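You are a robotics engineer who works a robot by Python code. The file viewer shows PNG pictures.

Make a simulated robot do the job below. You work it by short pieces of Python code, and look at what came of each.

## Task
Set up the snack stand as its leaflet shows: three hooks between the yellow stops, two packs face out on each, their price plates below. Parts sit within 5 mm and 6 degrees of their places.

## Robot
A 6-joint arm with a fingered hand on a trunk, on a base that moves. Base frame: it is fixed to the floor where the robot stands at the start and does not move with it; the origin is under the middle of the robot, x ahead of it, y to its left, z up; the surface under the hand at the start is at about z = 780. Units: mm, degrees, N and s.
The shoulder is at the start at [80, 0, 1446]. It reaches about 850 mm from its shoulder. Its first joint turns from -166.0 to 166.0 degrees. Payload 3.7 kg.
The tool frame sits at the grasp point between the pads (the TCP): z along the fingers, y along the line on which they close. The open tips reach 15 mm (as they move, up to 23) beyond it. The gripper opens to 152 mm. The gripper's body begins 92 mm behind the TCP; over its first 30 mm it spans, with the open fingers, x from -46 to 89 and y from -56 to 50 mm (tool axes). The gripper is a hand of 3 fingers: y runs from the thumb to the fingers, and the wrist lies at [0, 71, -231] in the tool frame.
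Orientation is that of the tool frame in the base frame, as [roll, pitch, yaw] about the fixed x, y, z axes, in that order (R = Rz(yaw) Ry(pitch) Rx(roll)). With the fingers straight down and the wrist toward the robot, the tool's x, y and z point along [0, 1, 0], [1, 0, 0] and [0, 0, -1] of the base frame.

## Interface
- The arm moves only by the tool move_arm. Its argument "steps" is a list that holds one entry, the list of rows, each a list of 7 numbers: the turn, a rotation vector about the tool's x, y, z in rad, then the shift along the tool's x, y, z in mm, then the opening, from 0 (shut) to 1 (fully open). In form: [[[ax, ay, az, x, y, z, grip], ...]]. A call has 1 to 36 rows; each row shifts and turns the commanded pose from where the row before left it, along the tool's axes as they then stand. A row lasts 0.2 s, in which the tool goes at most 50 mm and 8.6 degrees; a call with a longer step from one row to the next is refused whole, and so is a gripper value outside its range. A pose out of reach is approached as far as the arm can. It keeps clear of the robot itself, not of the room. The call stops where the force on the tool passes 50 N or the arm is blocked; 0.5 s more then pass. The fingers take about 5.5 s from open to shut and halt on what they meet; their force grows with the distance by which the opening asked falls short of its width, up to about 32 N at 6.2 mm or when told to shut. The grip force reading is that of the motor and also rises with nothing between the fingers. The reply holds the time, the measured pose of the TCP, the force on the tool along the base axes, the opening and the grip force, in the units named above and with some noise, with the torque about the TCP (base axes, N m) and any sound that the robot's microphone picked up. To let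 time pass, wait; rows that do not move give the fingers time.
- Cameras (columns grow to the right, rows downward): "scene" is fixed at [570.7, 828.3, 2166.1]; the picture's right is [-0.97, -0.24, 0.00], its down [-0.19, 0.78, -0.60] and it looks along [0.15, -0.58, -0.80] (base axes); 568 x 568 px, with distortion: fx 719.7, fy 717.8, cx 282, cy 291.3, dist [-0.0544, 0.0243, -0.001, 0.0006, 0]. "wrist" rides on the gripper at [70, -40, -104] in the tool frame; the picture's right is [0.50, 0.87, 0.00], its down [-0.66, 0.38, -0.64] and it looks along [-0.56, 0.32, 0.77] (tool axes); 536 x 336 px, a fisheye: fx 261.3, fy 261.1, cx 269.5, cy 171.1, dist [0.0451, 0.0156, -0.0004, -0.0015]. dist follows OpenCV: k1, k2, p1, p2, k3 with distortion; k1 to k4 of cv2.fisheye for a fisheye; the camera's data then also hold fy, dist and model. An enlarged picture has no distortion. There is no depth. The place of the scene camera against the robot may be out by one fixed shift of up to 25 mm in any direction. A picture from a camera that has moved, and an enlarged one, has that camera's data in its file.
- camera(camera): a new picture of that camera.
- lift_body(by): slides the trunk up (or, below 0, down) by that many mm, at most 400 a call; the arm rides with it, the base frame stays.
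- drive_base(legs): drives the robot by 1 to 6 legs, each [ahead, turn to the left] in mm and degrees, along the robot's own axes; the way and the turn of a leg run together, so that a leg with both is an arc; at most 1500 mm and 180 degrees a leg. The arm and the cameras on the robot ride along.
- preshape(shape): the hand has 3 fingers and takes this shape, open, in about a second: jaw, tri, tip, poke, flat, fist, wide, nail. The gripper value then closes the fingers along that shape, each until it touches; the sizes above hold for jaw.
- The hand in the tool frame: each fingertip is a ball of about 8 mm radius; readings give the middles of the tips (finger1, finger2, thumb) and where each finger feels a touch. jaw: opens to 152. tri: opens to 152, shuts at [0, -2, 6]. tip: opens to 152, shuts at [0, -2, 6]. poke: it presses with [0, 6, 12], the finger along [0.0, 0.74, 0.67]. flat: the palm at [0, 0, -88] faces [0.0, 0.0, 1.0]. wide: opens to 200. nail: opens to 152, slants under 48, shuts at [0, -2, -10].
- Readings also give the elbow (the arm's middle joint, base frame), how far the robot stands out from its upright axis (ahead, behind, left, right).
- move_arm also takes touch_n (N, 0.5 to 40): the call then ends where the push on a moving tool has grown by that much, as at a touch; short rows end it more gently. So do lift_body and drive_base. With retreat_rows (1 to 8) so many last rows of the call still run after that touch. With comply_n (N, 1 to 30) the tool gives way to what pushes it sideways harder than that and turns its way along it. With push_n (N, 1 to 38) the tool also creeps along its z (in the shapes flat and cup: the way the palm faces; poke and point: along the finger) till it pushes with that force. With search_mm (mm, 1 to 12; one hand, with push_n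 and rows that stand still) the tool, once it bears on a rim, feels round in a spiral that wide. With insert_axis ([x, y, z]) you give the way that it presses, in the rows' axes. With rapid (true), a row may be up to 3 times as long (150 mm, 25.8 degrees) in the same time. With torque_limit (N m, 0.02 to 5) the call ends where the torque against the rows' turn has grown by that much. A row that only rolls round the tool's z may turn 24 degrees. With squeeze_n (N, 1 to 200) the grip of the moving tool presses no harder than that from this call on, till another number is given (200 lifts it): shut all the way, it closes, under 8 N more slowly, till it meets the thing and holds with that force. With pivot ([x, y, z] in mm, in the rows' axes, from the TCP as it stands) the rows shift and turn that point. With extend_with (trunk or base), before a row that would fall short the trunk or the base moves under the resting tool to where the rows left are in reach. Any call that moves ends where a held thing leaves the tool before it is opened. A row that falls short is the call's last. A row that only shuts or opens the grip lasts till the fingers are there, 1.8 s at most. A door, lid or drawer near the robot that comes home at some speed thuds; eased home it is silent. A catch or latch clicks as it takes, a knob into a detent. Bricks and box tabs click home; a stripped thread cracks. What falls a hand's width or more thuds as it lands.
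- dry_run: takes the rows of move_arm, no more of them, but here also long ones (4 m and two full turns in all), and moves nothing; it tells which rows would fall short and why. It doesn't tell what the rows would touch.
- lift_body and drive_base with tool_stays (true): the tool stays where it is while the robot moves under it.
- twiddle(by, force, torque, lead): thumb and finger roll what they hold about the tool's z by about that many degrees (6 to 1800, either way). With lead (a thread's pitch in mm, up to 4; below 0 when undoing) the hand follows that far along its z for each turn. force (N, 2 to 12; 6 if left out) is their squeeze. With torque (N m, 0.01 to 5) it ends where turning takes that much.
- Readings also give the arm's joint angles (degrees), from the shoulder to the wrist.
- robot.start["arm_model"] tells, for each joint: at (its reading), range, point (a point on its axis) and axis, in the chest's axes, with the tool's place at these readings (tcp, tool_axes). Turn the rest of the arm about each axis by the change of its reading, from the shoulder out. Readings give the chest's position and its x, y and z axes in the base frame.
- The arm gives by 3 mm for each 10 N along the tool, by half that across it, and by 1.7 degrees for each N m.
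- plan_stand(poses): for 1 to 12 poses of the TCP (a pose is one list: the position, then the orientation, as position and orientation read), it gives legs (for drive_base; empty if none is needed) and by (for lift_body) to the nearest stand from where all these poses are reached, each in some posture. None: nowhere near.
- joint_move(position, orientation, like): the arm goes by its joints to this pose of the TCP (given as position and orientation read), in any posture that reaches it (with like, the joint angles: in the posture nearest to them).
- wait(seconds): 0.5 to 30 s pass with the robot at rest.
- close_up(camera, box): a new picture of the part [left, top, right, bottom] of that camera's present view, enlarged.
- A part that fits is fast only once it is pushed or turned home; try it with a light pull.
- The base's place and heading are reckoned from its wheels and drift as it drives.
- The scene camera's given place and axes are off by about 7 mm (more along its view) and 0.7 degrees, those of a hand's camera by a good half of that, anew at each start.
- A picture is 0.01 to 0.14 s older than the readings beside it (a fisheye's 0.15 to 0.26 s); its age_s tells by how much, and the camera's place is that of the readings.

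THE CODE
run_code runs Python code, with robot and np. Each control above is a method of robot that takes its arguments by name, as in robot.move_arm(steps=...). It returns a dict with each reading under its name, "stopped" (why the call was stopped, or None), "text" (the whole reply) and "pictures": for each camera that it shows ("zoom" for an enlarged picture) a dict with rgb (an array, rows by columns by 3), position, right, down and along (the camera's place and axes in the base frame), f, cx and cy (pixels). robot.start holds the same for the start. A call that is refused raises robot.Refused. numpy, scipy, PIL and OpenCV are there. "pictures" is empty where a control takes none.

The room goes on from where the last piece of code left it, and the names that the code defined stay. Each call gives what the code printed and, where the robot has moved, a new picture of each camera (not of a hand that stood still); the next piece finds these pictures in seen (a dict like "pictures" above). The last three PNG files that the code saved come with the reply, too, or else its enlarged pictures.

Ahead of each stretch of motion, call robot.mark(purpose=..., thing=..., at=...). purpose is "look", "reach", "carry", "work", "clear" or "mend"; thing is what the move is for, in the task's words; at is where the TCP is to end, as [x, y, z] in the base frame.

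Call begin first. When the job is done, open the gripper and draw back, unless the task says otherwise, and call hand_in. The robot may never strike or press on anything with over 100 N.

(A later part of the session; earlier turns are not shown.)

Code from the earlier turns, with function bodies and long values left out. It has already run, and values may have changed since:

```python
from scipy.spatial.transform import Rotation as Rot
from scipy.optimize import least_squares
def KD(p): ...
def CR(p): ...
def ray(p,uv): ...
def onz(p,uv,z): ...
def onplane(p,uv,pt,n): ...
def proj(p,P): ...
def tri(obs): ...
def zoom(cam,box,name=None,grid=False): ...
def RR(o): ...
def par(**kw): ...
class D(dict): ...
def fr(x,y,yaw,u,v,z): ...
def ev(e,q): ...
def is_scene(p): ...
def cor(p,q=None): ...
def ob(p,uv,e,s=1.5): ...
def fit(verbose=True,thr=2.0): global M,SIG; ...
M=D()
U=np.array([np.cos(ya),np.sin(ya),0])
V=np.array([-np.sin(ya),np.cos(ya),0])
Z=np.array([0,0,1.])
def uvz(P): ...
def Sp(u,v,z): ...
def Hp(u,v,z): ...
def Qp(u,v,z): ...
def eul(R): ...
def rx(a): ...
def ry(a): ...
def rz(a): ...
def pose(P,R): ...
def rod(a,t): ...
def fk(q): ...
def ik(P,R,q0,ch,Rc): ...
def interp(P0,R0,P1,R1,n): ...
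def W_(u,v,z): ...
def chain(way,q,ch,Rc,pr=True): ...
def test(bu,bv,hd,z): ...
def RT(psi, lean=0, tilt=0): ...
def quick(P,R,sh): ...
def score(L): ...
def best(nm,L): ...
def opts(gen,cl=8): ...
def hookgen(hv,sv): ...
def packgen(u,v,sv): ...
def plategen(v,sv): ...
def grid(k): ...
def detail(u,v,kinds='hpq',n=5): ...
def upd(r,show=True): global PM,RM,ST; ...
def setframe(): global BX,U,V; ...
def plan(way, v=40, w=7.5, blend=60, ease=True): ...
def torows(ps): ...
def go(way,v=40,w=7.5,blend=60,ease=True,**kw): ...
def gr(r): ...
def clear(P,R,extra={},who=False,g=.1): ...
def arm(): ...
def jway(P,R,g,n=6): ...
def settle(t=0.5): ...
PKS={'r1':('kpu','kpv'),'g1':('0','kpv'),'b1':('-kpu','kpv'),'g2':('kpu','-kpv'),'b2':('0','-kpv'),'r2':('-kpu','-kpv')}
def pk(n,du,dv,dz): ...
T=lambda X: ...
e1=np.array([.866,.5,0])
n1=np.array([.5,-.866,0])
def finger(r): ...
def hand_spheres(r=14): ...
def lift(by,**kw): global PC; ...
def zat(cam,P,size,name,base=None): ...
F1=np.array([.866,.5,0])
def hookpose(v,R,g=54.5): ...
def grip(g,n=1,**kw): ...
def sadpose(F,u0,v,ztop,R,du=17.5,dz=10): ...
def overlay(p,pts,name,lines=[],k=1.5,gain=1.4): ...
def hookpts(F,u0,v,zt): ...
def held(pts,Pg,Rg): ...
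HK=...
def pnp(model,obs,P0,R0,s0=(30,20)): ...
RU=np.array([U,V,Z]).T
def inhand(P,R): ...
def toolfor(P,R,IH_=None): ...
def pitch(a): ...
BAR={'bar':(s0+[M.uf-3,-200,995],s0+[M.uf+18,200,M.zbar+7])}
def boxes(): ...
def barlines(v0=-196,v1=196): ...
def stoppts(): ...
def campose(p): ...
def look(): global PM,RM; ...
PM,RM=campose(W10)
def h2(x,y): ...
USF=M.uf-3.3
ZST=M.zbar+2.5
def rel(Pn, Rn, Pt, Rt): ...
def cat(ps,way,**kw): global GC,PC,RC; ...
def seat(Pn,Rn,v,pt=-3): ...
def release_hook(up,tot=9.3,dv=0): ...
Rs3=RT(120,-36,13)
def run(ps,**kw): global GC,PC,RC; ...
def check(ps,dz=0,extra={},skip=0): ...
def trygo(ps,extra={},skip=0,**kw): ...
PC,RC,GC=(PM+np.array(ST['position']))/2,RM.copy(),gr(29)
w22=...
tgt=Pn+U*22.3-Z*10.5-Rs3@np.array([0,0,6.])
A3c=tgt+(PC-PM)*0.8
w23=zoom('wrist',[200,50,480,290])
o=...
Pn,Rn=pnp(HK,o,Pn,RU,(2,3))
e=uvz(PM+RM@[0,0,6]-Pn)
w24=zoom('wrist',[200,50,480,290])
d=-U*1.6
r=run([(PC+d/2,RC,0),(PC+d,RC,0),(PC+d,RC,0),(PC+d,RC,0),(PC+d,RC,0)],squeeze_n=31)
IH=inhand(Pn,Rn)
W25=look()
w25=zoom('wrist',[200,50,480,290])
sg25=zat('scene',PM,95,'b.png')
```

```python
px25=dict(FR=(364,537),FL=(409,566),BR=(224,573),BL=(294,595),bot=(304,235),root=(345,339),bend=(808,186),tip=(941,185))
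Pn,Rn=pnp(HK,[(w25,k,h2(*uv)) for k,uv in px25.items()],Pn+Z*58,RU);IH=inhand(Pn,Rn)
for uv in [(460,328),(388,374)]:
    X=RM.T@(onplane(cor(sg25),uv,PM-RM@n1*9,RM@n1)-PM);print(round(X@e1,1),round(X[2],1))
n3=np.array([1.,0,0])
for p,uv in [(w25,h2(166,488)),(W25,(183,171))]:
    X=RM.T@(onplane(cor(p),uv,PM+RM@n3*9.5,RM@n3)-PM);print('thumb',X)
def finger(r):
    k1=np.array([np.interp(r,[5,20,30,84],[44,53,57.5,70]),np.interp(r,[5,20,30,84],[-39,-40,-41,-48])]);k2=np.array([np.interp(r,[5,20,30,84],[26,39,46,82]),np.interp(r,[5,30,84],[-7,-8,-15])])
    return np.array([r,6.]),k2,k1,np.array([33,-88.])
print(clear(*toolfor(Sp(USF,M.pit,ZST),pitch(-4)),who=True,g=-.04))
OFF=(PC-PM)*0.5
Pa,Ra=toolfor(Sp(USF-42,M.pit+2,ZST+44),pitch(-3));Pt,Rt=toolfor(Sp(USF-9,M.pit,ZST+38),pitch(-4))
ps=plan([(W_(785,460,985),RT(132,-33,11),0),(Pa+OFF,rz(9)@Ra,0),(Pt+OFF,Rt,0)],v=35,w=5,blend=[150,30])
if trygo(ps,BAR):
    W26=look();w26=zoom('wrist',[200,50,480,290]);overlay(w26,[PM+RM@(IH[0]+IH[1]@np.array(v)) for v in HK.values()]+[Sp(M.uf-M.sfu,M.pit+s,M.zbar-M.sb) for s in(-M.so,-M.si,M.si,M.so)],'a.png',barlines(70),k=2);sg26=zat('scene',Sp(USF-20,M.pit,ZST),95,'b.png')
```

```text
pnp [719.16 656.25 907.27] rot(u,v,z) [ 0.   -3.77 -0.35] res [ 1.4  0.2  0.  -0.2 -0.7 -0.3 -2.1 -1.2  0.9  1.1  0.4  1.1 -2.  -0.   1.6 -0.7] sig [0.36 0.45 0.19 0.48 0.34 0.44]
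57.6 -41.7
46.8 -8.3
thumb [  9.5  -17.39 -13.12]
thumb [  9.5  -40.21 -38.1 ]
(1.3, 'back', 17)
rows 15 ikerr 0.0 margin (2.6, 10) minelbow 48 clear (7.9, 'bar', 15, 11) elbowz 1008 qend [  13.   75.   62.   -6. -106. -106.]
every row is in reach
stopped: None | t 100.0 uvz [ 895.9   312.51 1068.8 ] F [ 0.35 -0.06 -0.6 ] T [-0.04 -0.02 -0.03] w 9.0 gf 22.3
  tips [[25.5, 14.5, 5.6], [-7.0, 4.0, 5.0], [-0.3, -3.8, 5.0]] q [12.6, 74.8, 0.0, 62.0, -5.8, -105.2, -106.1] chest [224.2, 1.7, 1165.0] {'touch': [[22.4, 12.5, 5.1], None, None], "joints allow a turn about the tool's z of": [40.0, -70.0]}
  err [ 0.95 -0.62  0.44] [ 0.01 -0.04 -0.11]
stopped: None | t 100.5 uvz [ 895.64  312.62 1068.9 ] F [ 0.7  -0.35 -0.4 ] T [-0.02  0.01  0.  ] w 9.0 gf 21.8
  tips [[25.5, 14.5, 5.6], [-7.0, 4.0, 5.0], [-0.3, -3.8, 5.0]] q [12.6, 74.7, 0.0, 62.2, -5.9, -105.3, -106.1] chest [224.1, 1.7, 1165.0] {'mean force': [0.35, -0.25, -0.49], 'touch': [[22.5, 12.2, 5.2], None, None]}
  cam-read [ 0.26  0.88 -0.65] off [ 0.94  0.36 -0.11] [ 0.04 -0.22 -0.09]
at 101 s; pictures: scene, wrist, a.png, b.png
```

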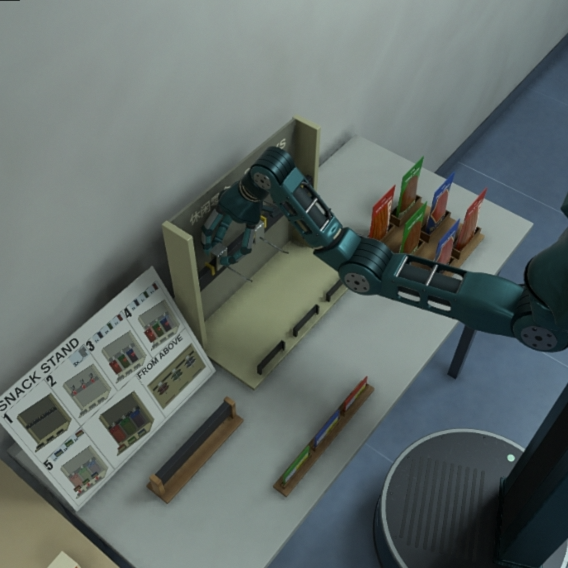

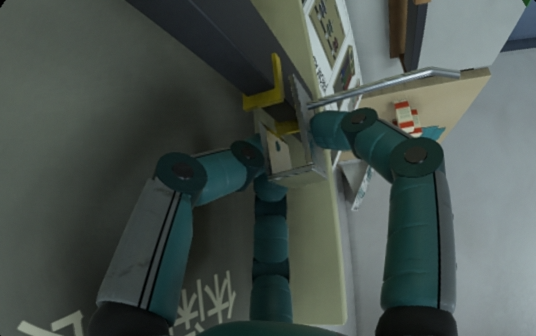

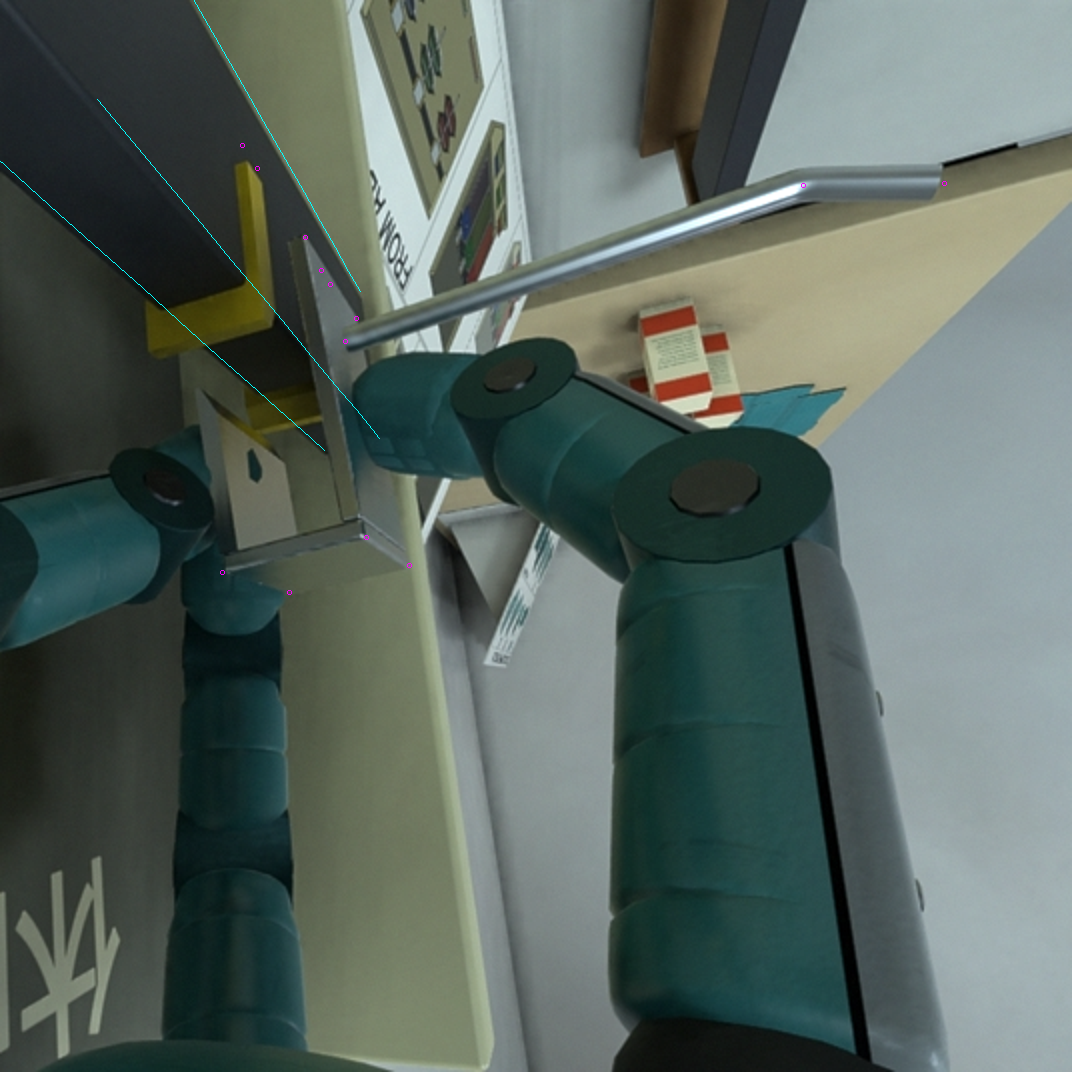

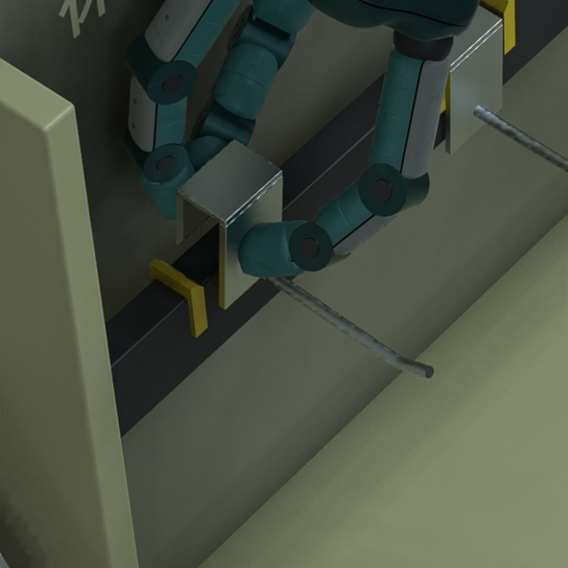

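```python
def pnp2(model,obs,fixed,P0,R0,sc=1.3):
    # like pnp, but the wrist picture may be shifted as a whole; fixed: (picture, world point, uv)
    O=[(cor(o[0]),not is_scene(o[0]),np.array(model[o[1]],float),np.array(o[2],float)) for o in obs];Fx=[(cor(p),np.array(X),np.array(uv,float)) for p,X,uv in fixed]
    def res(x):
        R=Rot.from_rotvec(np.radians(x[3:6])).as_matrix()@R0;P=P0+x[:3];d=x[6:]
        return np.concatenate([proj(c,P+R@m-d*w)-uv for c,w,m,uv in O]+[proj(c,X-d)-uv for c,X,uv in Fx]+[x[:3]/30,x[3:6]/20,d/sc])
    s=least_squares(res,np.zeros(9));x=s.x
    R=Rot.from_rotvec(np.radians(x[3:6])).as_matrix()@R0;P=P0+x[:3]
    print('pnp2',uvz(P),'rot',uvz(np.degrees(Rot.from_matrix(R@np.array([U,V,Z])).as_rotvec())),'camshift',uvz(x[6:]),'res',s.fun[:-9].round(1))
    return P,R,x[6:]
o=[(w26,k,h2(*uv)) for k,uv in px25.items()]+[(sg26,k,uv) for k,uv in dict(FR=(282,170),FL=(225,222),BL=(177,190),BR=(234,140),botL=(226,310),tip=(429,372)).items()]
fx=[(w26,Sp(M.uf-M.sfu,M.pit-M.so,M.zbar-M.sb),h2(248,161)),(w26,Sp(M.uf-M.sfu,M.pit-M.si,M.zbar-M.sb),h2(262,182)),(w26,Sp(M.uf+M.bd+M.sbk,M.pit-M.so,M.zbar+M.sh),h2(147,353))]
Pn,Rn,dc=pnp2(HK,o,fx,Sp(USF-9,M.pit,ZST+38),RU);print(uvz(Sp(USF,M.pit,ZST)))
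PM=PM+dc
seat(Pn+U*0.5,Rn,M.pit,-3.6)
W27=look();w27=zoom('wrist',[200,50,480,290]);overlay(w27,hookpts(Sp,USF,M.pit,ZST),'a.png',k=2);sg27=zat('scene',Sp(USF-20,M.pit,ZST),95,None);overlay(sg27,hookpts(Sp,USF,M.pit,ZST),'b.png',k=2)
```

```text
pnp2 [ 872.03  313.5  1075.74] rot [ 0.66 -4.1   0.3 ] camshift [-0.13 -2.17 -0.96] res [ 0.5 -0.3  0.1  0.2 -1.3 -0.9 -2.  -1.   1.   1.4  0.7  1.5 -1.9  0.2  2.1 -0.6  0.8  1.5 -0.1  1.7 -1.2  0.1 -0.  -1.6 -0.4 -1.9  1.   0.8 -0.  -0.4 -0.  -0.   0.4 -0.1]
[ 880.49  315.71 1038.73]
rows 16 ikerr 0.0 margin (10.2, 0) minelbow 58 clear (1.4, 'back', 17, 11) elbowz 1090 qend [  12.   72.   61.   -6. -101. -106.]
stopped: None | t 104.0 uvz [ 902.2  317.1 1030.6] F [-5.29 -0.11  0.6 ] T [-0.03  0.15 -0.04] w 9.0 gf 30.8
  tips [[25.5, 14.5, 5.6], [-7.0, 4.0, 5.0], [-0.3, -2.6, 5.0]] q [12.2, 72.3, 0.0, 59.1, -6.5, -101.0, -105.3] chest [222.0, 1.4, 1164.8] {'touch': [[21.5, 12.1, 5.9], None, None], "joints allow a turn about the tool's z of": [40.0, -70.0]}
  err [-1.13  1.97  0.93] [ 0.03  0.49 -0.13]
stopped: None | t 104.5 uvz [ 902.2  317.1 1030.4] F [-3.96 -0.41  0.8 ] T [ 0.    0.17 -0.03] w 9.0 gf 31.1
  tips [[25.5, 14.5, 5.6], [-7.0, 4.0, 5.0], [-0.3, -2.6, 5.0]] q [12.2, 72.2, 0.0, 59.1, -6.5, -101.0, -105.4] chest [222.0, 1.3, 1164.8] {'mean force': [-4.47, 2.12, 0.41], 'touch': [[22.4, 11.9, 5.3], None, None]}
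  cam-read [ 1.85 -0.01  2.22] off [0.73 1.97 2.94] [ 0.23  0.44 -0.18]
at 105 s; pictures: scene, wrist, a.png, b.png
```

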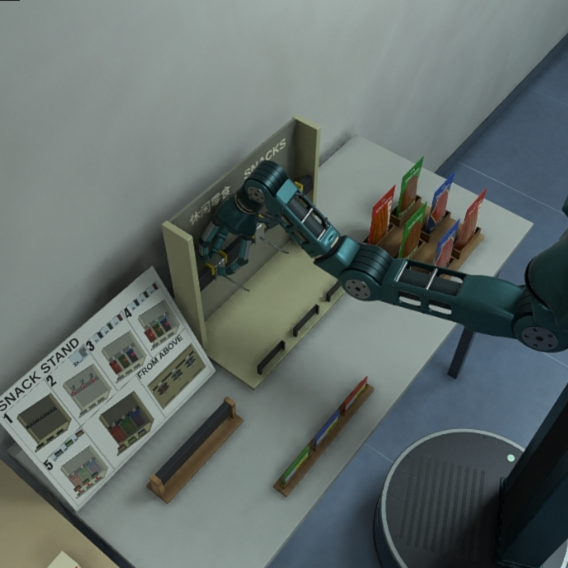

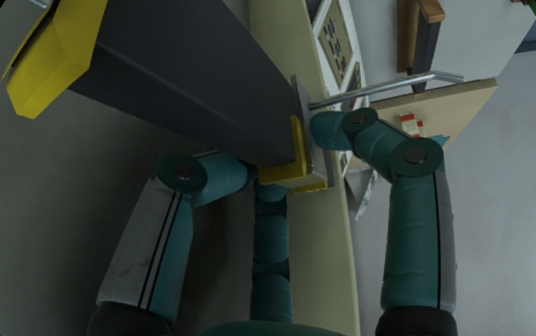

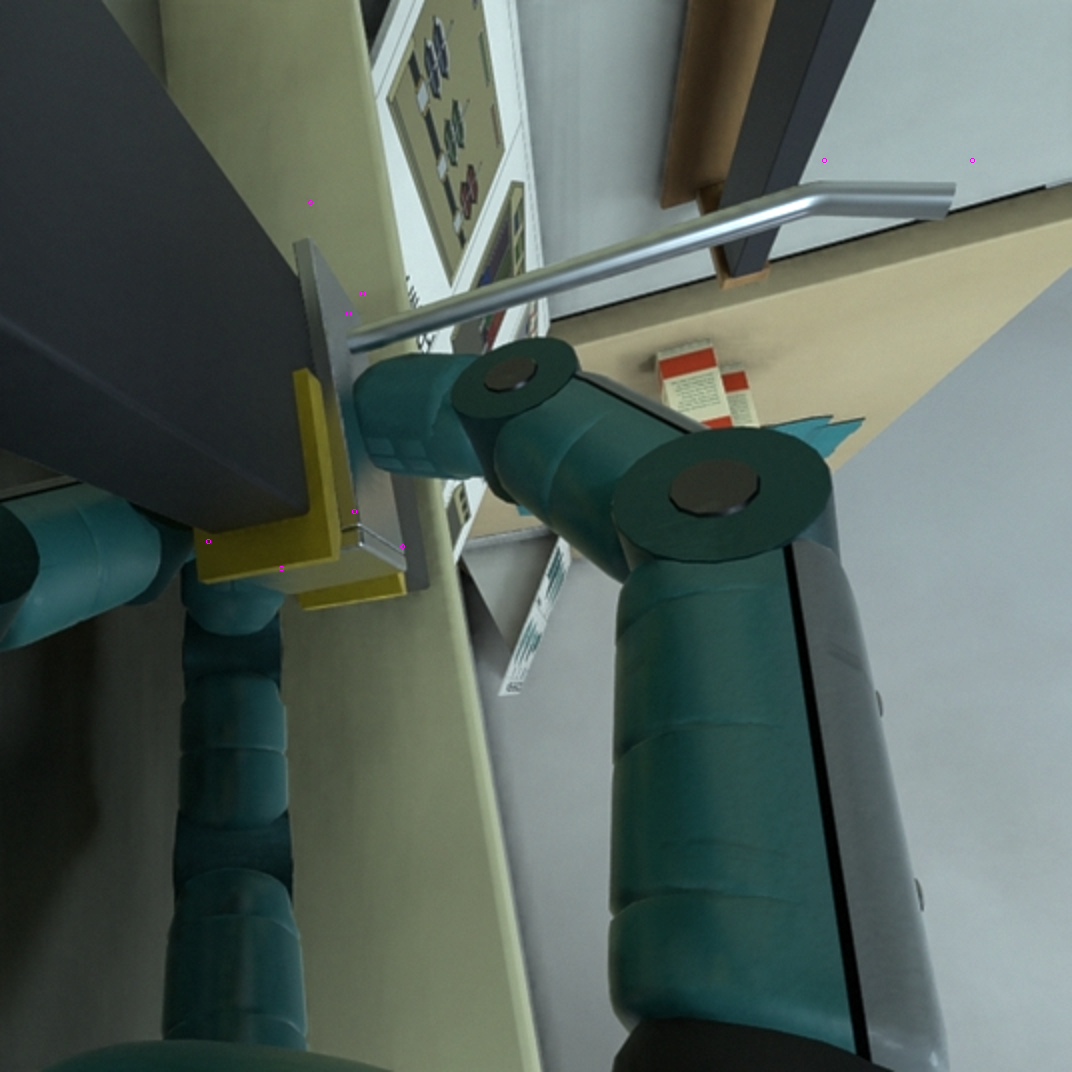

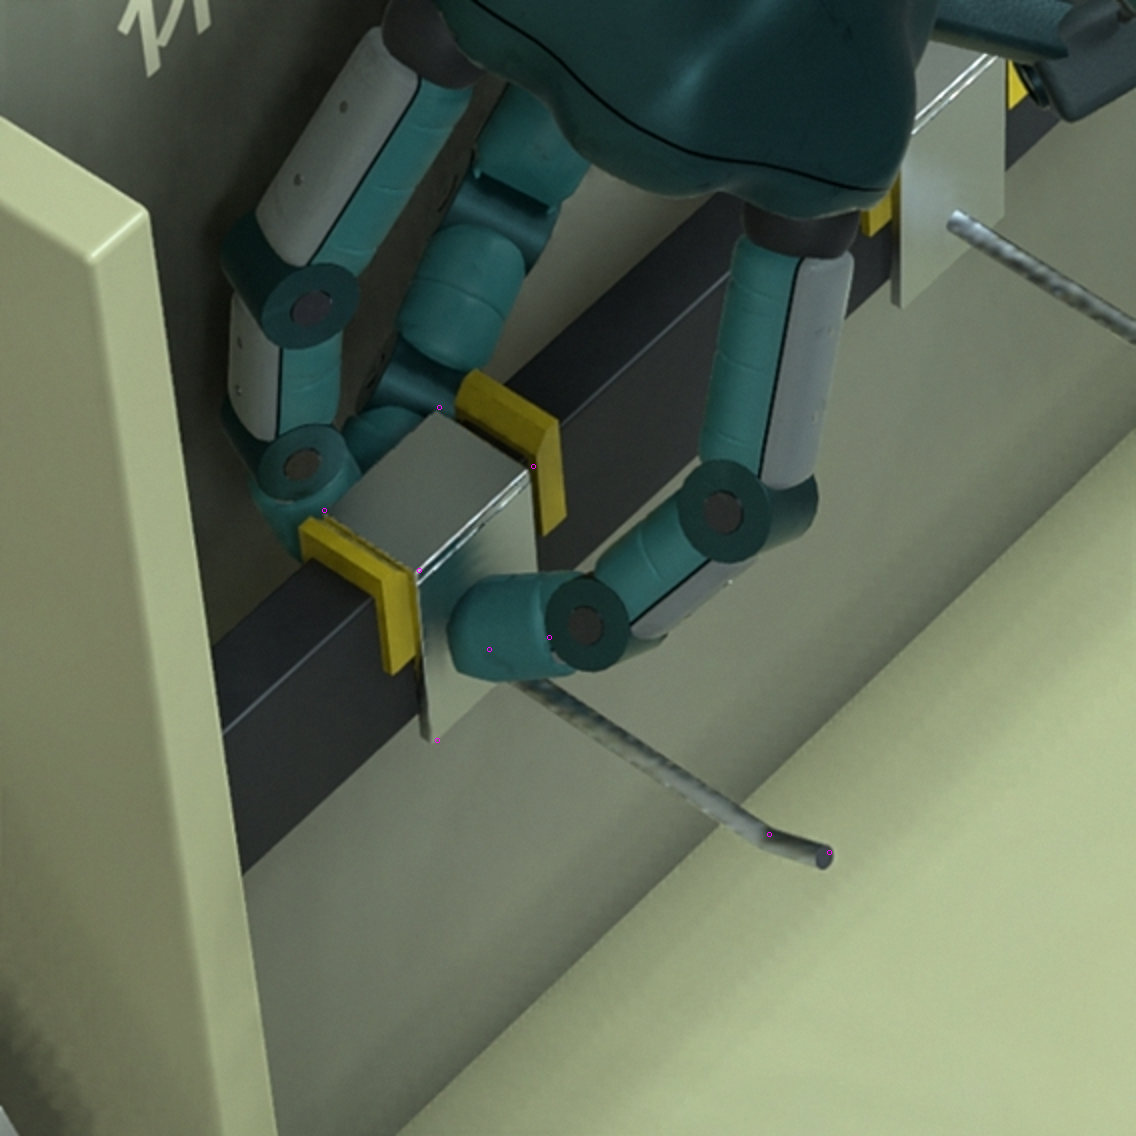

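```python
robot.mark(purpose='clear',thing='third hook',at=list(PC+Z*52-U*25))
ps=[(PC-U*k+Z*z-V*min(1.5,k),RC,gr(28)) for k,z in ((1.5,.6),(2.6,1),(3.8,1.3),(5.2,1.6),(6.8,1.9),(8.3,2.2),(9.6,2.6),(10,4))]+[(PC-U*a+Z*z-V*1.5,RC,gr(28)) for a,z in ((10,8),(10,16),(10,26),(10,36),(11,45),(16,51),(22,53))]
check(ps);run(ps)
def look():
    global PM,RM,PCAM
    r=settle();p=robot.camera(camera='wrist')['pictures']['wrist'];P_=PM;PM,RM=campose(p)
    print('  cam-read',uvz(PM-P_),'off(cam)',uvz(PM-PC),'off(read)',uvz(P_-PC),uvz(np.degrees(Rot.from_matrix(RM@RC.T).as_rotvec())));return p
def Kp(n,du=0,dv=0,dz=0): return ev(pk(n,du,dv,dz),M)
SH=np.array(ST['chest position'])+np.array(ST['chest axes']).T@[79.9,0,0]
SV={'r':M.pit,'g':0,'b':-M.pit};ZR=ZST-37
for n in PKS:
    print(n,uvz(Kp(n)))
    for o,l in ([(26,0),(26,10)] if n[0]!='r' else [(26,-8),(-26,0),(-26,-15)]):
        for z in (1320,1360,1400):
            sh=SH.copy();sh[2]=z;R=RT(120,l)
            L=[(Kp(n,2,o,-2),R),(Kp(n,2,o,45),R),(Sp(USF-105,SV[n[0]]+o,ZR+20),R),(Sp(USF-85,SV[n[0]]+o,ZR+20),R),(Sp(USF-42,SV[n[0]]+o,ZR+13),R),(Sp(USF-32,SV[n[0]]+o,ZR+13),RT(120,l,7))]
            print('   ',o,l,z,[np.round(quick(P,R_,sh)).astype(int).tolist() for P,R_ in L],clear(*L[-1],who=True,g=.05),clear(*L[-2],g=.05))
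sg28=zoom('scene',[185,165,335,315],'a.png')
```

```text
rows 15 ikerr 0.0 margin (5.5, 14) minelbow 60 clear (-3.3, 'back', 17, 0) elbowz 1084 qend [  12.   75.   65.   -7. -110. -106.]
stopped: None | t 107.9 uvz [ 882.72  314.76 1081.5 ] F [-0.37  0.6  -0.4 ] T [0.05 0.01 0.  ] w 39.8 gf 0.0
  tips [[25.2, 14.1, 5.5], [-24.4, 14.5, 7.1], [0.1, -27.5, 5.6]] q [11.9, 75.3, 0.0, 65.1, -7.1, -109.6, -106.2] chest [223.0, 1.3, 1165.0] {"joints allow a turn about the tool's z of": [10.0, -80.0]}
  err [ 1.4   1.14 -1.17] [ 0.05  0.05 -0.23]
r1 [ 760.69 -137.79  953.51]
    26 -8 1320 [[512, 91, -147], [502, 98, -149], [529, 115, -109], [546, 111, -107], [585, 100, -102], [570, 98, -101]] (0.6, 'L', 10) 4.8
    26 -8 1360 [[523, 84, -146], [510, 92, -148], [535, 110, -106], [552, 106, -104], [591, 94, -98], [576, 93, -97]] (0.6, 'L', 10) 4.8
    26 -8 1400 [[538, 77, -144], [521, 85, -146], [544, 105, -102], [561, 101, -100], [600, 87, -93], [585, 88, -93]] (0.6, 'L', 10) 4.8
    -26 0 1320 [[521, 83, -151], [511, 90, -153], [521, 115, -117], [539, 111, -115], [578, 102, -108], [563, 100, -107]] (39.0, 'L', 10) 40.3
    -26 0 1360 [[533, 77, -148], [519, 85, -151], [527, 110, -113], [545, 107, -111], [585, 97, -104], [570, 95, -103]] (39.0, 'L', 10) 40.3
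    -26 0 1400 [[548, 70, -145], [531, 78, -149], [537, 106, -108], [554, 102, -106], [594, 91, -99], [580, 90, -98]] (39.0, 'L', 10) 40.3
    -26 -15 1320 [[549, 86, -151], [539, 93, -152], [496, 117, -114], [514, 113, -113], [556, 104, -109], [539, 101, -108]] (50.6, 'L', 10) 51.5
    -26 -15 1360 [[559, 79, -150], [547, 87, -151], [502, 112, -111], [520, 108, -110], [562, 98, -107], [545, 95, -105]] (50.6, 'L', 10) 51.5
    -26 -15 1400 [[573, 71, -149], [557, 80, -150], [511, 106, -108], [530, 103, -107], [571, 92, -104], [555, 90, -102]] (50.6, 'L', 10) 51.5
g1 [ 670.54 -138.04  953.51]
    26 0 1320 [[422, 98, -155], [409, 105, -159], [491, 114, -127], [510, 111, -124], [552, 103, -119], [536, 100, -117]] (57.7, 'back', 10) 54.7
    26 0 1360 [[437, 91, -153], [420, 99, -156], [498, 110, -122], [517, 107, -120], [559, 98, -115], [543, 95, -113]] (57.7, 'back', 10) 54.7
    26 0 1400 [[455, 83, -150], [434, 92, -153], [509, 105, -118], [527, 102, -116], [568, 93, -110], [554, 90, -108]] (57.7, 'back', 10) 54.7
    26 10 1320 [[413, 92, -155], [398, 100, -160], [507, 111, -128], [525, 109, -125], [566, 101, -118], [552, 98, -115]] (56.7, 'back', 10) 54.7
    26 10 1360 [[429, 86, -151], [410, 93, -156], [515, 108, -123], [533, 105, -120], [574, 97, -113], [560, 95, -110]] (56.7, 'back', 10) 54.7
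    26 10 1400 [[448, 79, -147], [426, 87, -152], [526, 104, -117], [543, 101, -115], [584, 92, -107], [571, 90, -105]] (56.7, 'back', 10) 54.7
b1 [ 580.24 -138.35  953.51]
    26 0 1320 [[348, 104, -163], [333, 113, -166], [468, 110, -139], [488, 107, -137], [531, 100, -131], [515, 96, -129]] (39.0, 'R', 17) 40.3
    26 0 1360 [[366, 95, -160], [346, 105, -163], [475, 105, -135], [495, 102, -133], [538, 95, -128], [522, 91, -125]] (39.0, 'R', 17) 40.3
    26 0 1400 [[387, 87, -157], [363, 97, -160], [486, 100, -131], [505, 97, -129], [548, 89, -124], [533, 86, -121]] (39.0, 'R', 17) 40.3
    26 10 1320 [[337, 96, -163], [318, 106, -168], [474, 106, -140], [493, 104, -138], [536, 97, -131], [522, 94, -128]] (46.5, 'R', 17) 47.5
    26 10 1360 [[357, 89, -158], [334, 98, -163], [482, 102, -135], [501, 100, -133], [545, 93, -127], [530, 89, -124]] (46.5, 'R', 17) 47.5
    26 10 1400 [[380, 81, -154], [353, 90, -159], [494, 97, -130], [513, 95, -128], [555, 88, -122], [542, 85, -119]] (46.5, 'R', 17) 47.5
g2 [ 760.31 -269.17  953.51]
    26 0 1320 [[560, 73, -154], [550, 80, -157], [491, 114, -127], [510, 111, -124], [552, 103, -119], [536, 100, -117]] (57.7, 'back', 10) 54.7
    26 0 1360 [[571, 66, -152], [558, 74, -155], [498, 110, -122], [517, 107, -120], [559, 98, -115], [543, 95, -113]] (57.7, 'back', 10) 54.7
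    26 0 1400 [[584, 58, -149], [569, 68, -153], [509, 105, -118], [527, 102, -116], [568, 93, -110], [554, 90, -108]] (57.7, 'back', 10) 54.7
    26 10 1320 [[543, 71, -153], [532, 77, -156], [507, 111, -128], [525, 109, -125], [566, 101, -118], [552, 98, -115]] (56.7, 'back', 10) 54.7
    26 10 1360 [[556, 64, -149], [541, 72, -154], [515, 108, -123], [533, 105, -120], [574, 97, -113], [560, 95, -110]] (56.7, 'back', 10) 54.7
    26 10 1400 [[571, 57, -145], [553, 65, -150], [526, 104, -117], [543, 101, -115], [584, 92, -107], [571, 90, -105]] (56.7, 'back', 10) 54.7
b2 [ 670.15 -269.48  953.51]
    26 0 1320 [[490, 85, -164], [479, 92, -165], [468, 110, -139], [488, 107, -137], [531, 100, -131], [515, 96, -129]] (39.0, 'R', 17) 40.3
    26 0 1360 [[503, 78, -162], [489, 86, -164], [475, 105, -135], [495, 102, -133], [538, 95, -128], [522, 91, -125]] (39.0, 'R', 17) 40.3
    26 0 1400 [[519, 71, -160], [501, 80, -162], [486, 100, -131], [505, 97, -129], [548, 89, -124], [533, 86, -121]] (39.0, 'R', 17) 40.3
    26 10 1320 [[472, 80, -163], [459, 87, -166], [474, 106, -140], [493, 104, -138], [536, 97, -131], [522, 94, -128]] (46.5, 'R', 17) 47.5
    26 10 1360 [[486, 73, -160], [469, 81, -164], [482, 102, -135], [501, 100, -133], [545, 93, -127], [530, 89, -124]] (46.5, 'R', 17) 47.5
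    26 10 1400 [[503, 66, -157], [483, 74, -161], [494, 97, -130], [513, 95, -128], [555, 88, -122], [542, 85, -119]] (46.5, 'R', 17) 47.5
r2 [ 580.1  -269.78  953.51]
    26 -8 1320 [[451, 97, -171], [440, 105, -171], [529, 115, -109], [546, 111, -107], [585, 100, -102], [570, 98, -101]] (0.6, 'L', 10) 4.8
    26 -8 1360 [[464, 90, -170], [449, 98, -171], [535, 110, -106], [552, 106, -104], [591, 94, -98], [576, 93, -97]] (0.6, 'L', 10) 4.8
    26 -8 1400 [[480, 82, -170], [462, 91, -170], [544, 105, -102], [561, 101, -100], [600, 87, -93], [585, 88, -93]] (0.6, 'L', 10) 4.8
    -26 0 1320 [[467, 87, -174], [456, 95, -175], [521, 115, -117], [539, 111, -115], [578, 102, -108], [563, 100, -107]] (39.0, 'L', 10) 40.3
    -26 0 1360 [[481, 80, -174], [465, 88, -174], [527, 110, -113], [545, 107, -111], [585, 97, -104], [570, 95, -103]] (39.0, 'L', 10) 40.3
    -26 0 1400 [[497, 73, -173], [478, 81, -174], [537, 106, -108], [554, 102, -106], [594, 91, -99], [580, 90, -98]] (39.0, 'L', 10) 40.3
    -26 -15 1320 [[514, 93, -173], [504, 100, -172], [496, 117, -114], [514, 113, -113], [556, 104, -109], [539, 101, -108]] (50.6, 'L', 10) 51.5
    -26 -15 1360 [[525, 86, -174], [512, 94, -173], [502, 112, -111], [520, 108, -110], [562, 98, -107], [545, 95, -105]] (50.6, 'L', 10) 51.5
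    -26 -15 1400 [[540, 79, -174], [523, 87, -174], [511, 106, -108], [530, 103, -107], [571, 92, -104], [555, 90, -102]] (50.6, 'L', 10) 51.5
at 108 s; pictures: scene, wrist, a.png
```

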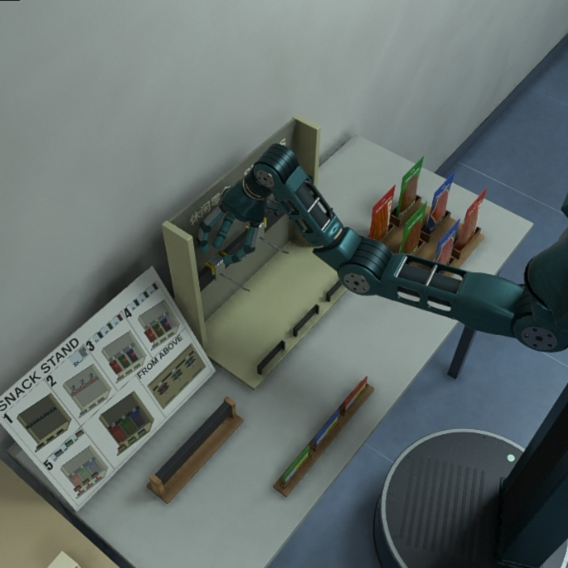

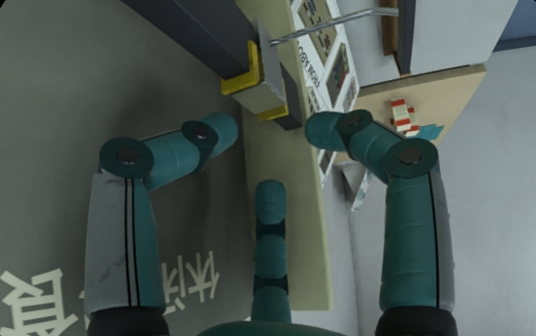

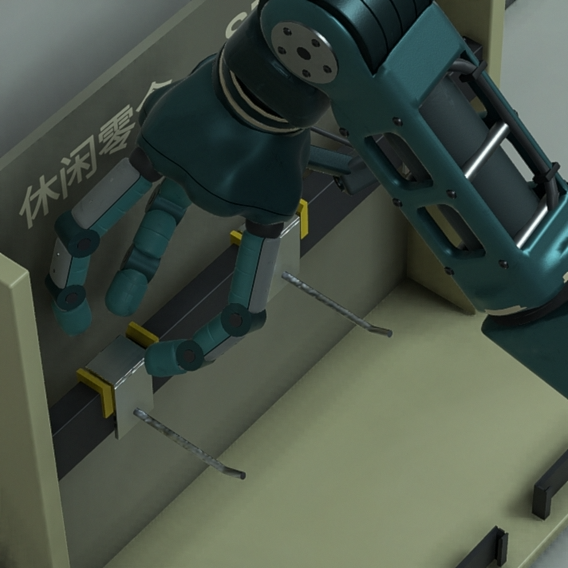

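```python
RK=RT(120,0)
def packgrip(n,o,R,dep=9): return Kp(n,0,o,-dep)-R@(F1*2.6+[0,0,6])
k0=uvz(Kp('g1'));PKB={n:(uvz(Kp(n))+[-12,-48,-170],uvz(Kp(n))+[12,48,0]) for n in PKS}
Pk=packgrip('g1',26,RK)
robot.mark(purpose='reach',thing='green pack',at=list(Pk))
lift(195,tool_stays=True)
PC=PM.copy()
ps=plan([(PC-U*70-V*40+Z*8,RT(122,-28,9),gr(27)),(W_(720,30,1060),RT(120,-5,2),gr(25)),(Pk+Z*50,RK,gr(24))],v=42,blend=[40,150])
if trygo(ps,{**BAR,**PKB}):
    W29=look();w29=zat('wrist',Kp('g1',0,0,-10),260,'a.png');sg29=zat('scene',Kp('g1',0,0,10),95,'b.png');sg29b=zoom('scene',[185,165,335,315],'c.png')
```

```text
stopped: None | t 111.2 uvz [ 883.13  313.3  1080.6 ] F [ 0.19 -0.68  0.5 ] T [-0.   -0.02 -0.07] w 40.2 gf 0.1
  tips [[25.2, 14.1, 5.5], [-24.4, 14.5, 7.1], [0.1, -27.5, 5.6]] q [12.0, 52.8, 0.0, 69.5, -6.6, -91.7, -104.1] chest [223.4, 1.4, 1358.7] {}
rows 14 ikerr 0.0 margin (-1.8, 6) minelbow 74 clear (15.1, 'bar', 14, 0) elbowz 1072 qend [  49.   28.  107.  -22.  -99. -156.]
would fall short: row 6, 7 (row 6: joint 5 at its end (1 is at the shoulder); short by 32.0 mm and 3.0 degrees; another posture of the arm reaches the last pose; with extend_with the robot looks for a place from which the rows are in reach)
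at 111 s; pictures: scene, wrist
```

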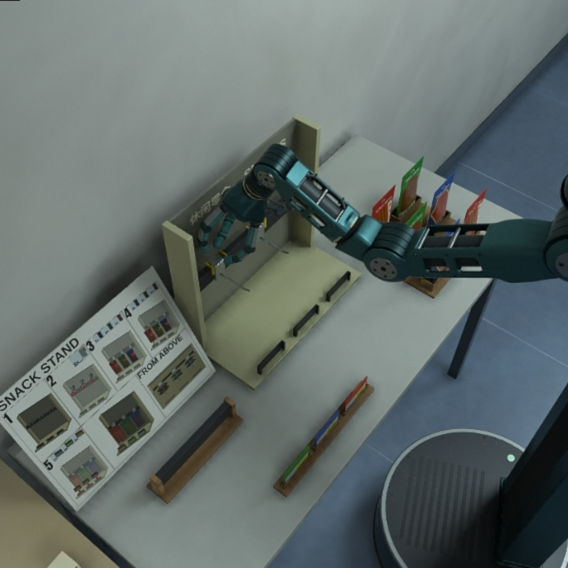

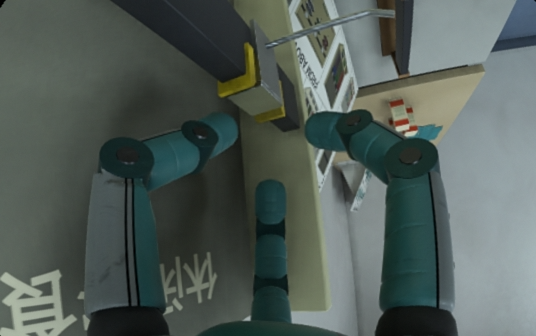

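```python
s0=uvz(Sp(0,0,0))
RODS={f'rod{k}':(s0+[USF-79,v-3,ZR-3],s0+[USF,v+3,ZR+8]) for k,v in SV.items()}
ps=plan([(PC-U*55-V*40+Z*2,RT(126,-26,9),gr(27)),(W_(735,30,1035),RT(126,-4,2),gr(25)),(Pk+Z*50,RK,gr(24))],v=42,blend=[40,150])
if trygo(ps,{**BAR,**PKB,**RODS}):
    W29=look();w29=zat('wrist',Kp('g1',0,0,-10),260,'a.png');sg29=zat('scene',Kp('g1',0,0,10),95,'b.png');sg29b=zoom('scene',[185,165,335,315],'c.png')
```

```text
rows 14 ikerr 0.0 margin (5.0, 6) minelbow 73 clear (14.5, 'bar', 14, 0) elbowz 1072 qend [  49.   28.  107.  -22.  -99. -156.]
every row is in reach
stopped: None | t 114.5 uvz [ 671.66 -112.45 1001.4 ] F [-0.06  0.63 -0.5 ] T [0.   0.02 0.02] w 32.5 gf 0.0
  tips [[20.9, 12.5, 5.8], [-20.3, 12.5, 6.0], [0.8, -24.8, 5.9]] q [49.4, 27.6, 0.0, 107.3, -21.7, -99.5, -156.3] chest [223.4, 1.4, 1358.6] {"joints allow a turn about the tool's z of": [40.0, -20.0]}
  err [-1.62 -0.41  0.89] [-0.1   0.17  0.02]
stopped: None | t 115.0 uvz [ 671.57 -112.49 1001.5 ] F [ 0.02 -0.54  1.  ] T [-0.01  0.02  0.01] w 32.5 gf 0.0
  tips [[20.9, 12.5, 5.8], [-20.3, 12.5, 6.0], [0.8, -24.8, 5.9]] q [49.5, 27.6, 0.0, 107.3, -21.6, -99.6, -156.3] chest [223.4, 1.2, 1358.6] {'mean force': [0.52, -0.12, 0.14]}
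  cam-read [ 0.88 -0.25  0.2 ] off(cam) [-0.83 -0.7   1.19] off(read) [-1.71 -0.45  0.99] [0.09 0.15 0.05]
at 115 s; pictures: scene, wrist, a.png, b.png, c.png
```

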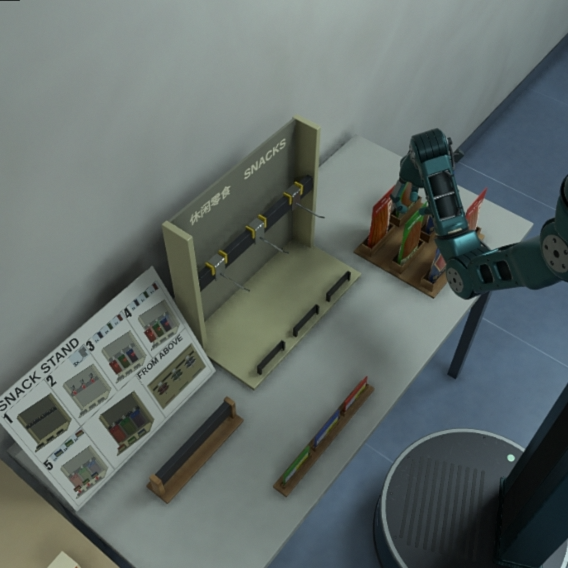

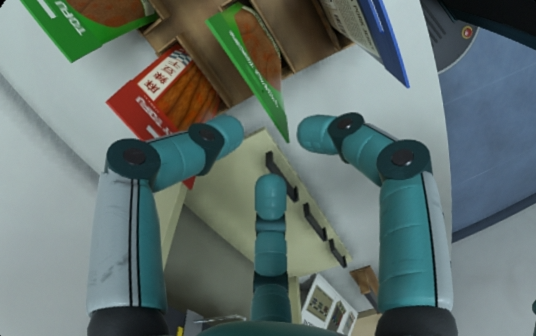

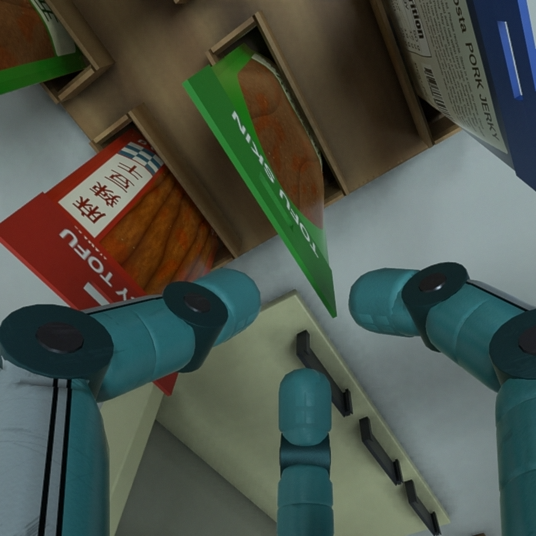

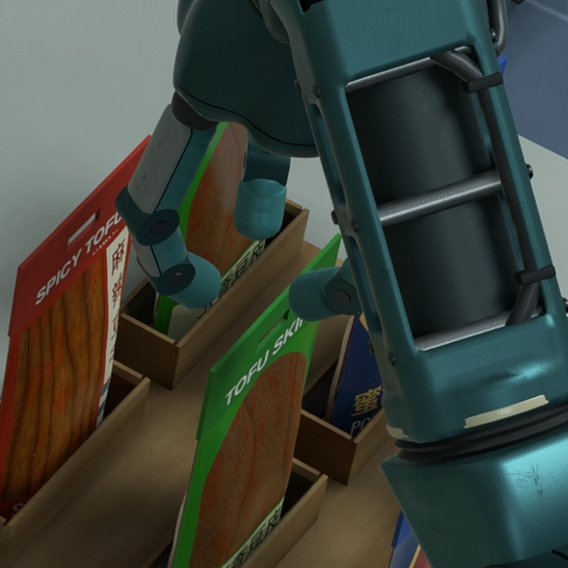

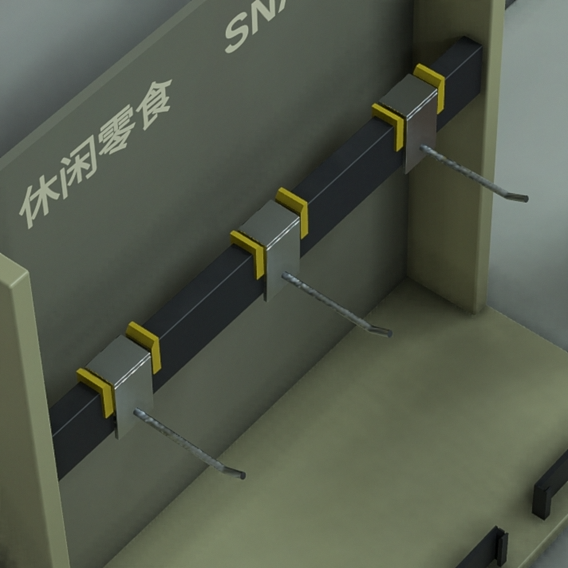

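```python
def packlines(P,R,th=1.5):
    o=[]
    for du in (-th,th):
        o.append([P+R@np.array([du,a,b]) for a,b in[(M.kw,-M.khd),(M.kw,0),(-M.kw,0),(-M.kw,-M.khd)]])
    o.append([P+R@np.array([-th,a,b]) for a,b in[(M.ksw,-M.ks0),(M.ksw,-M.ks1),(-M.ksw,-M.ks1),(-M.ksw,-M.ks0),(M.ksw,-M.ks0)]])
    return o
RU=np.array([U,V,Z]).T
w29a=zoom('wrist',[175,0,325,150]);overlay(w29a,[],'a.png',packlines(Kp('g1'),RU),k=2)
w29b=zoom('wrist',[325,0,425,100]);overlay(w29b,[],'b.png',packlines(Kp('b1'),RU),k=2)
w29c=zoom('wrist',[30,0,200,150]);overlay(w29c,[],'c.png',packlines(Kp('r1'),RU)+packlines(Kp('g2'),RU),k=2)
```

```text
at 115 s; pictures: a.png, b.png, c.png
```

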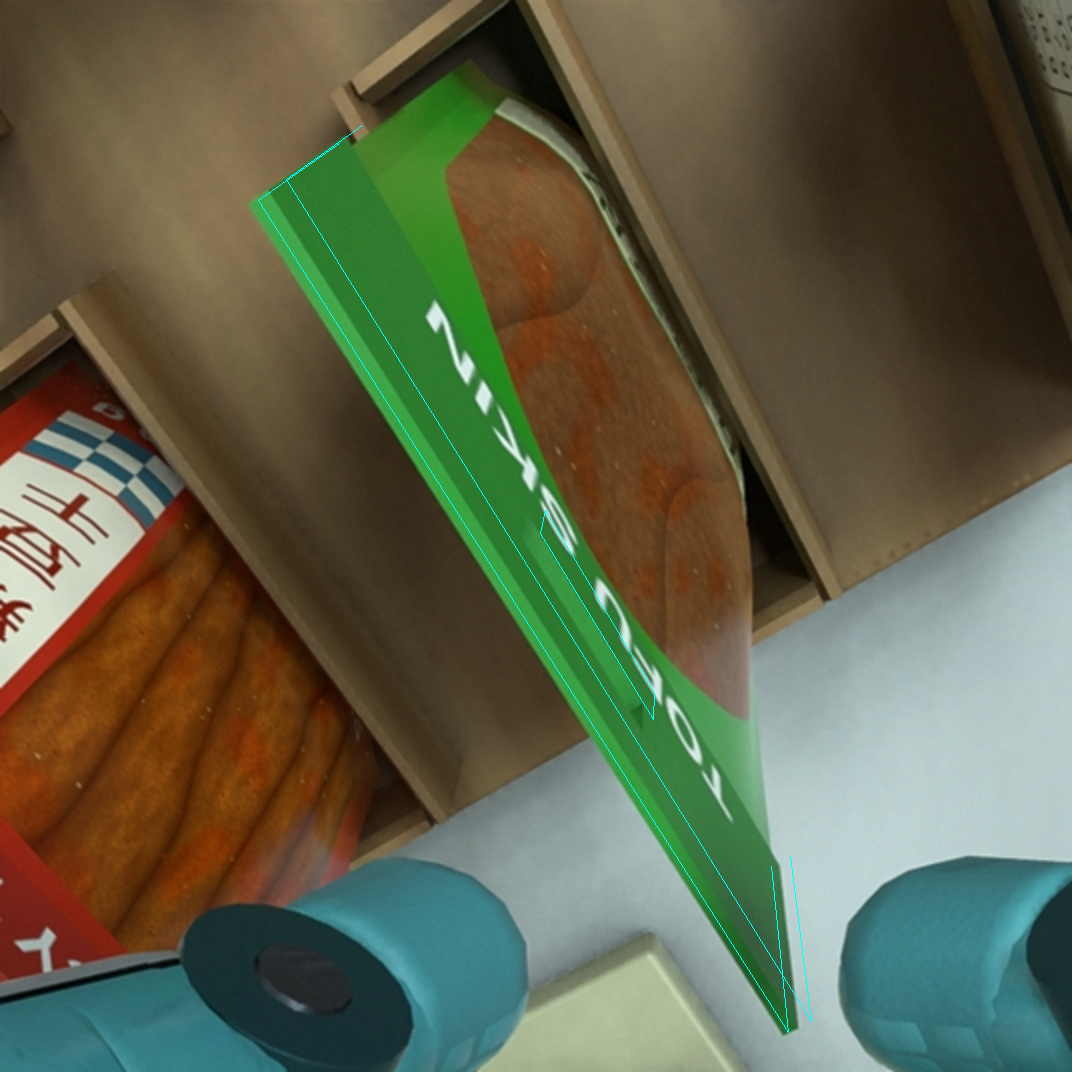

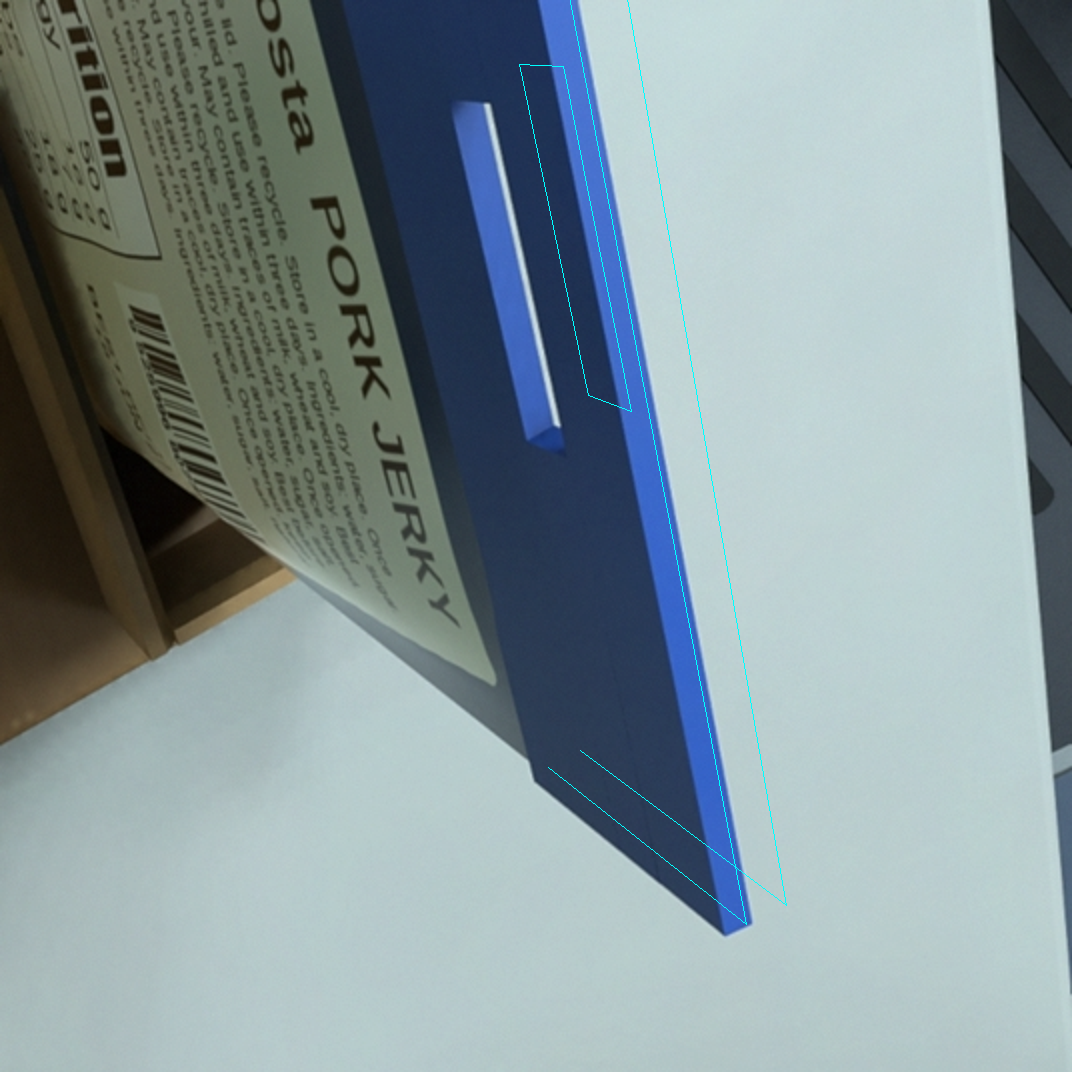

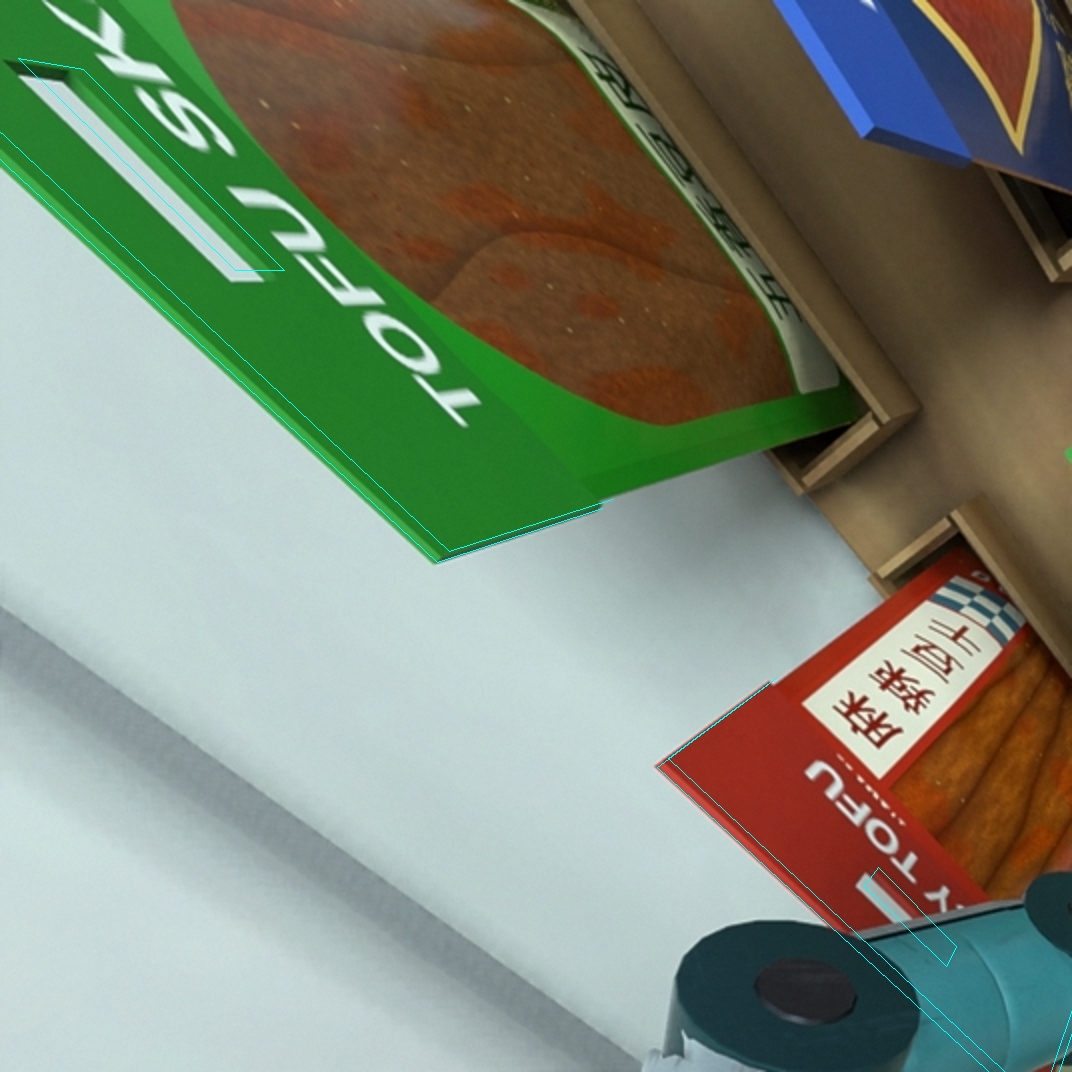

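```python
SR={}
for k,nm in zip('rgb','abc'):
    SR[k]=zat('scene',Sp(USF-40,SV[k],ZR),95,None);overlay(SR[k],hookpts(Sp,USF,SV[k],ZST),nm+'.png',k=2)
    print(k,proj(cor(SR[k]),hookpts(Sp,USF,SV[k],ZST))[[0,1,4,6,8]]*2)
```

```text
r [[322.97 379.22]
 [437.33 274.95]
 [453.03 445.61]
 [393.64 457.73]
 [733.18 660.89]]
g [[338.53 382.86]
 [443.89 286.79]
 [447.83 460.96]
 [395.46 468.27]
 [731.29 654.05]]
b [[353.02 386.05]
 [450.23 297.41]
 [444.13 473.76]
 [397.98 476.93]
 [729.1  647.05]]
at 115 s; pictures: a.png, b.png, c.png
```

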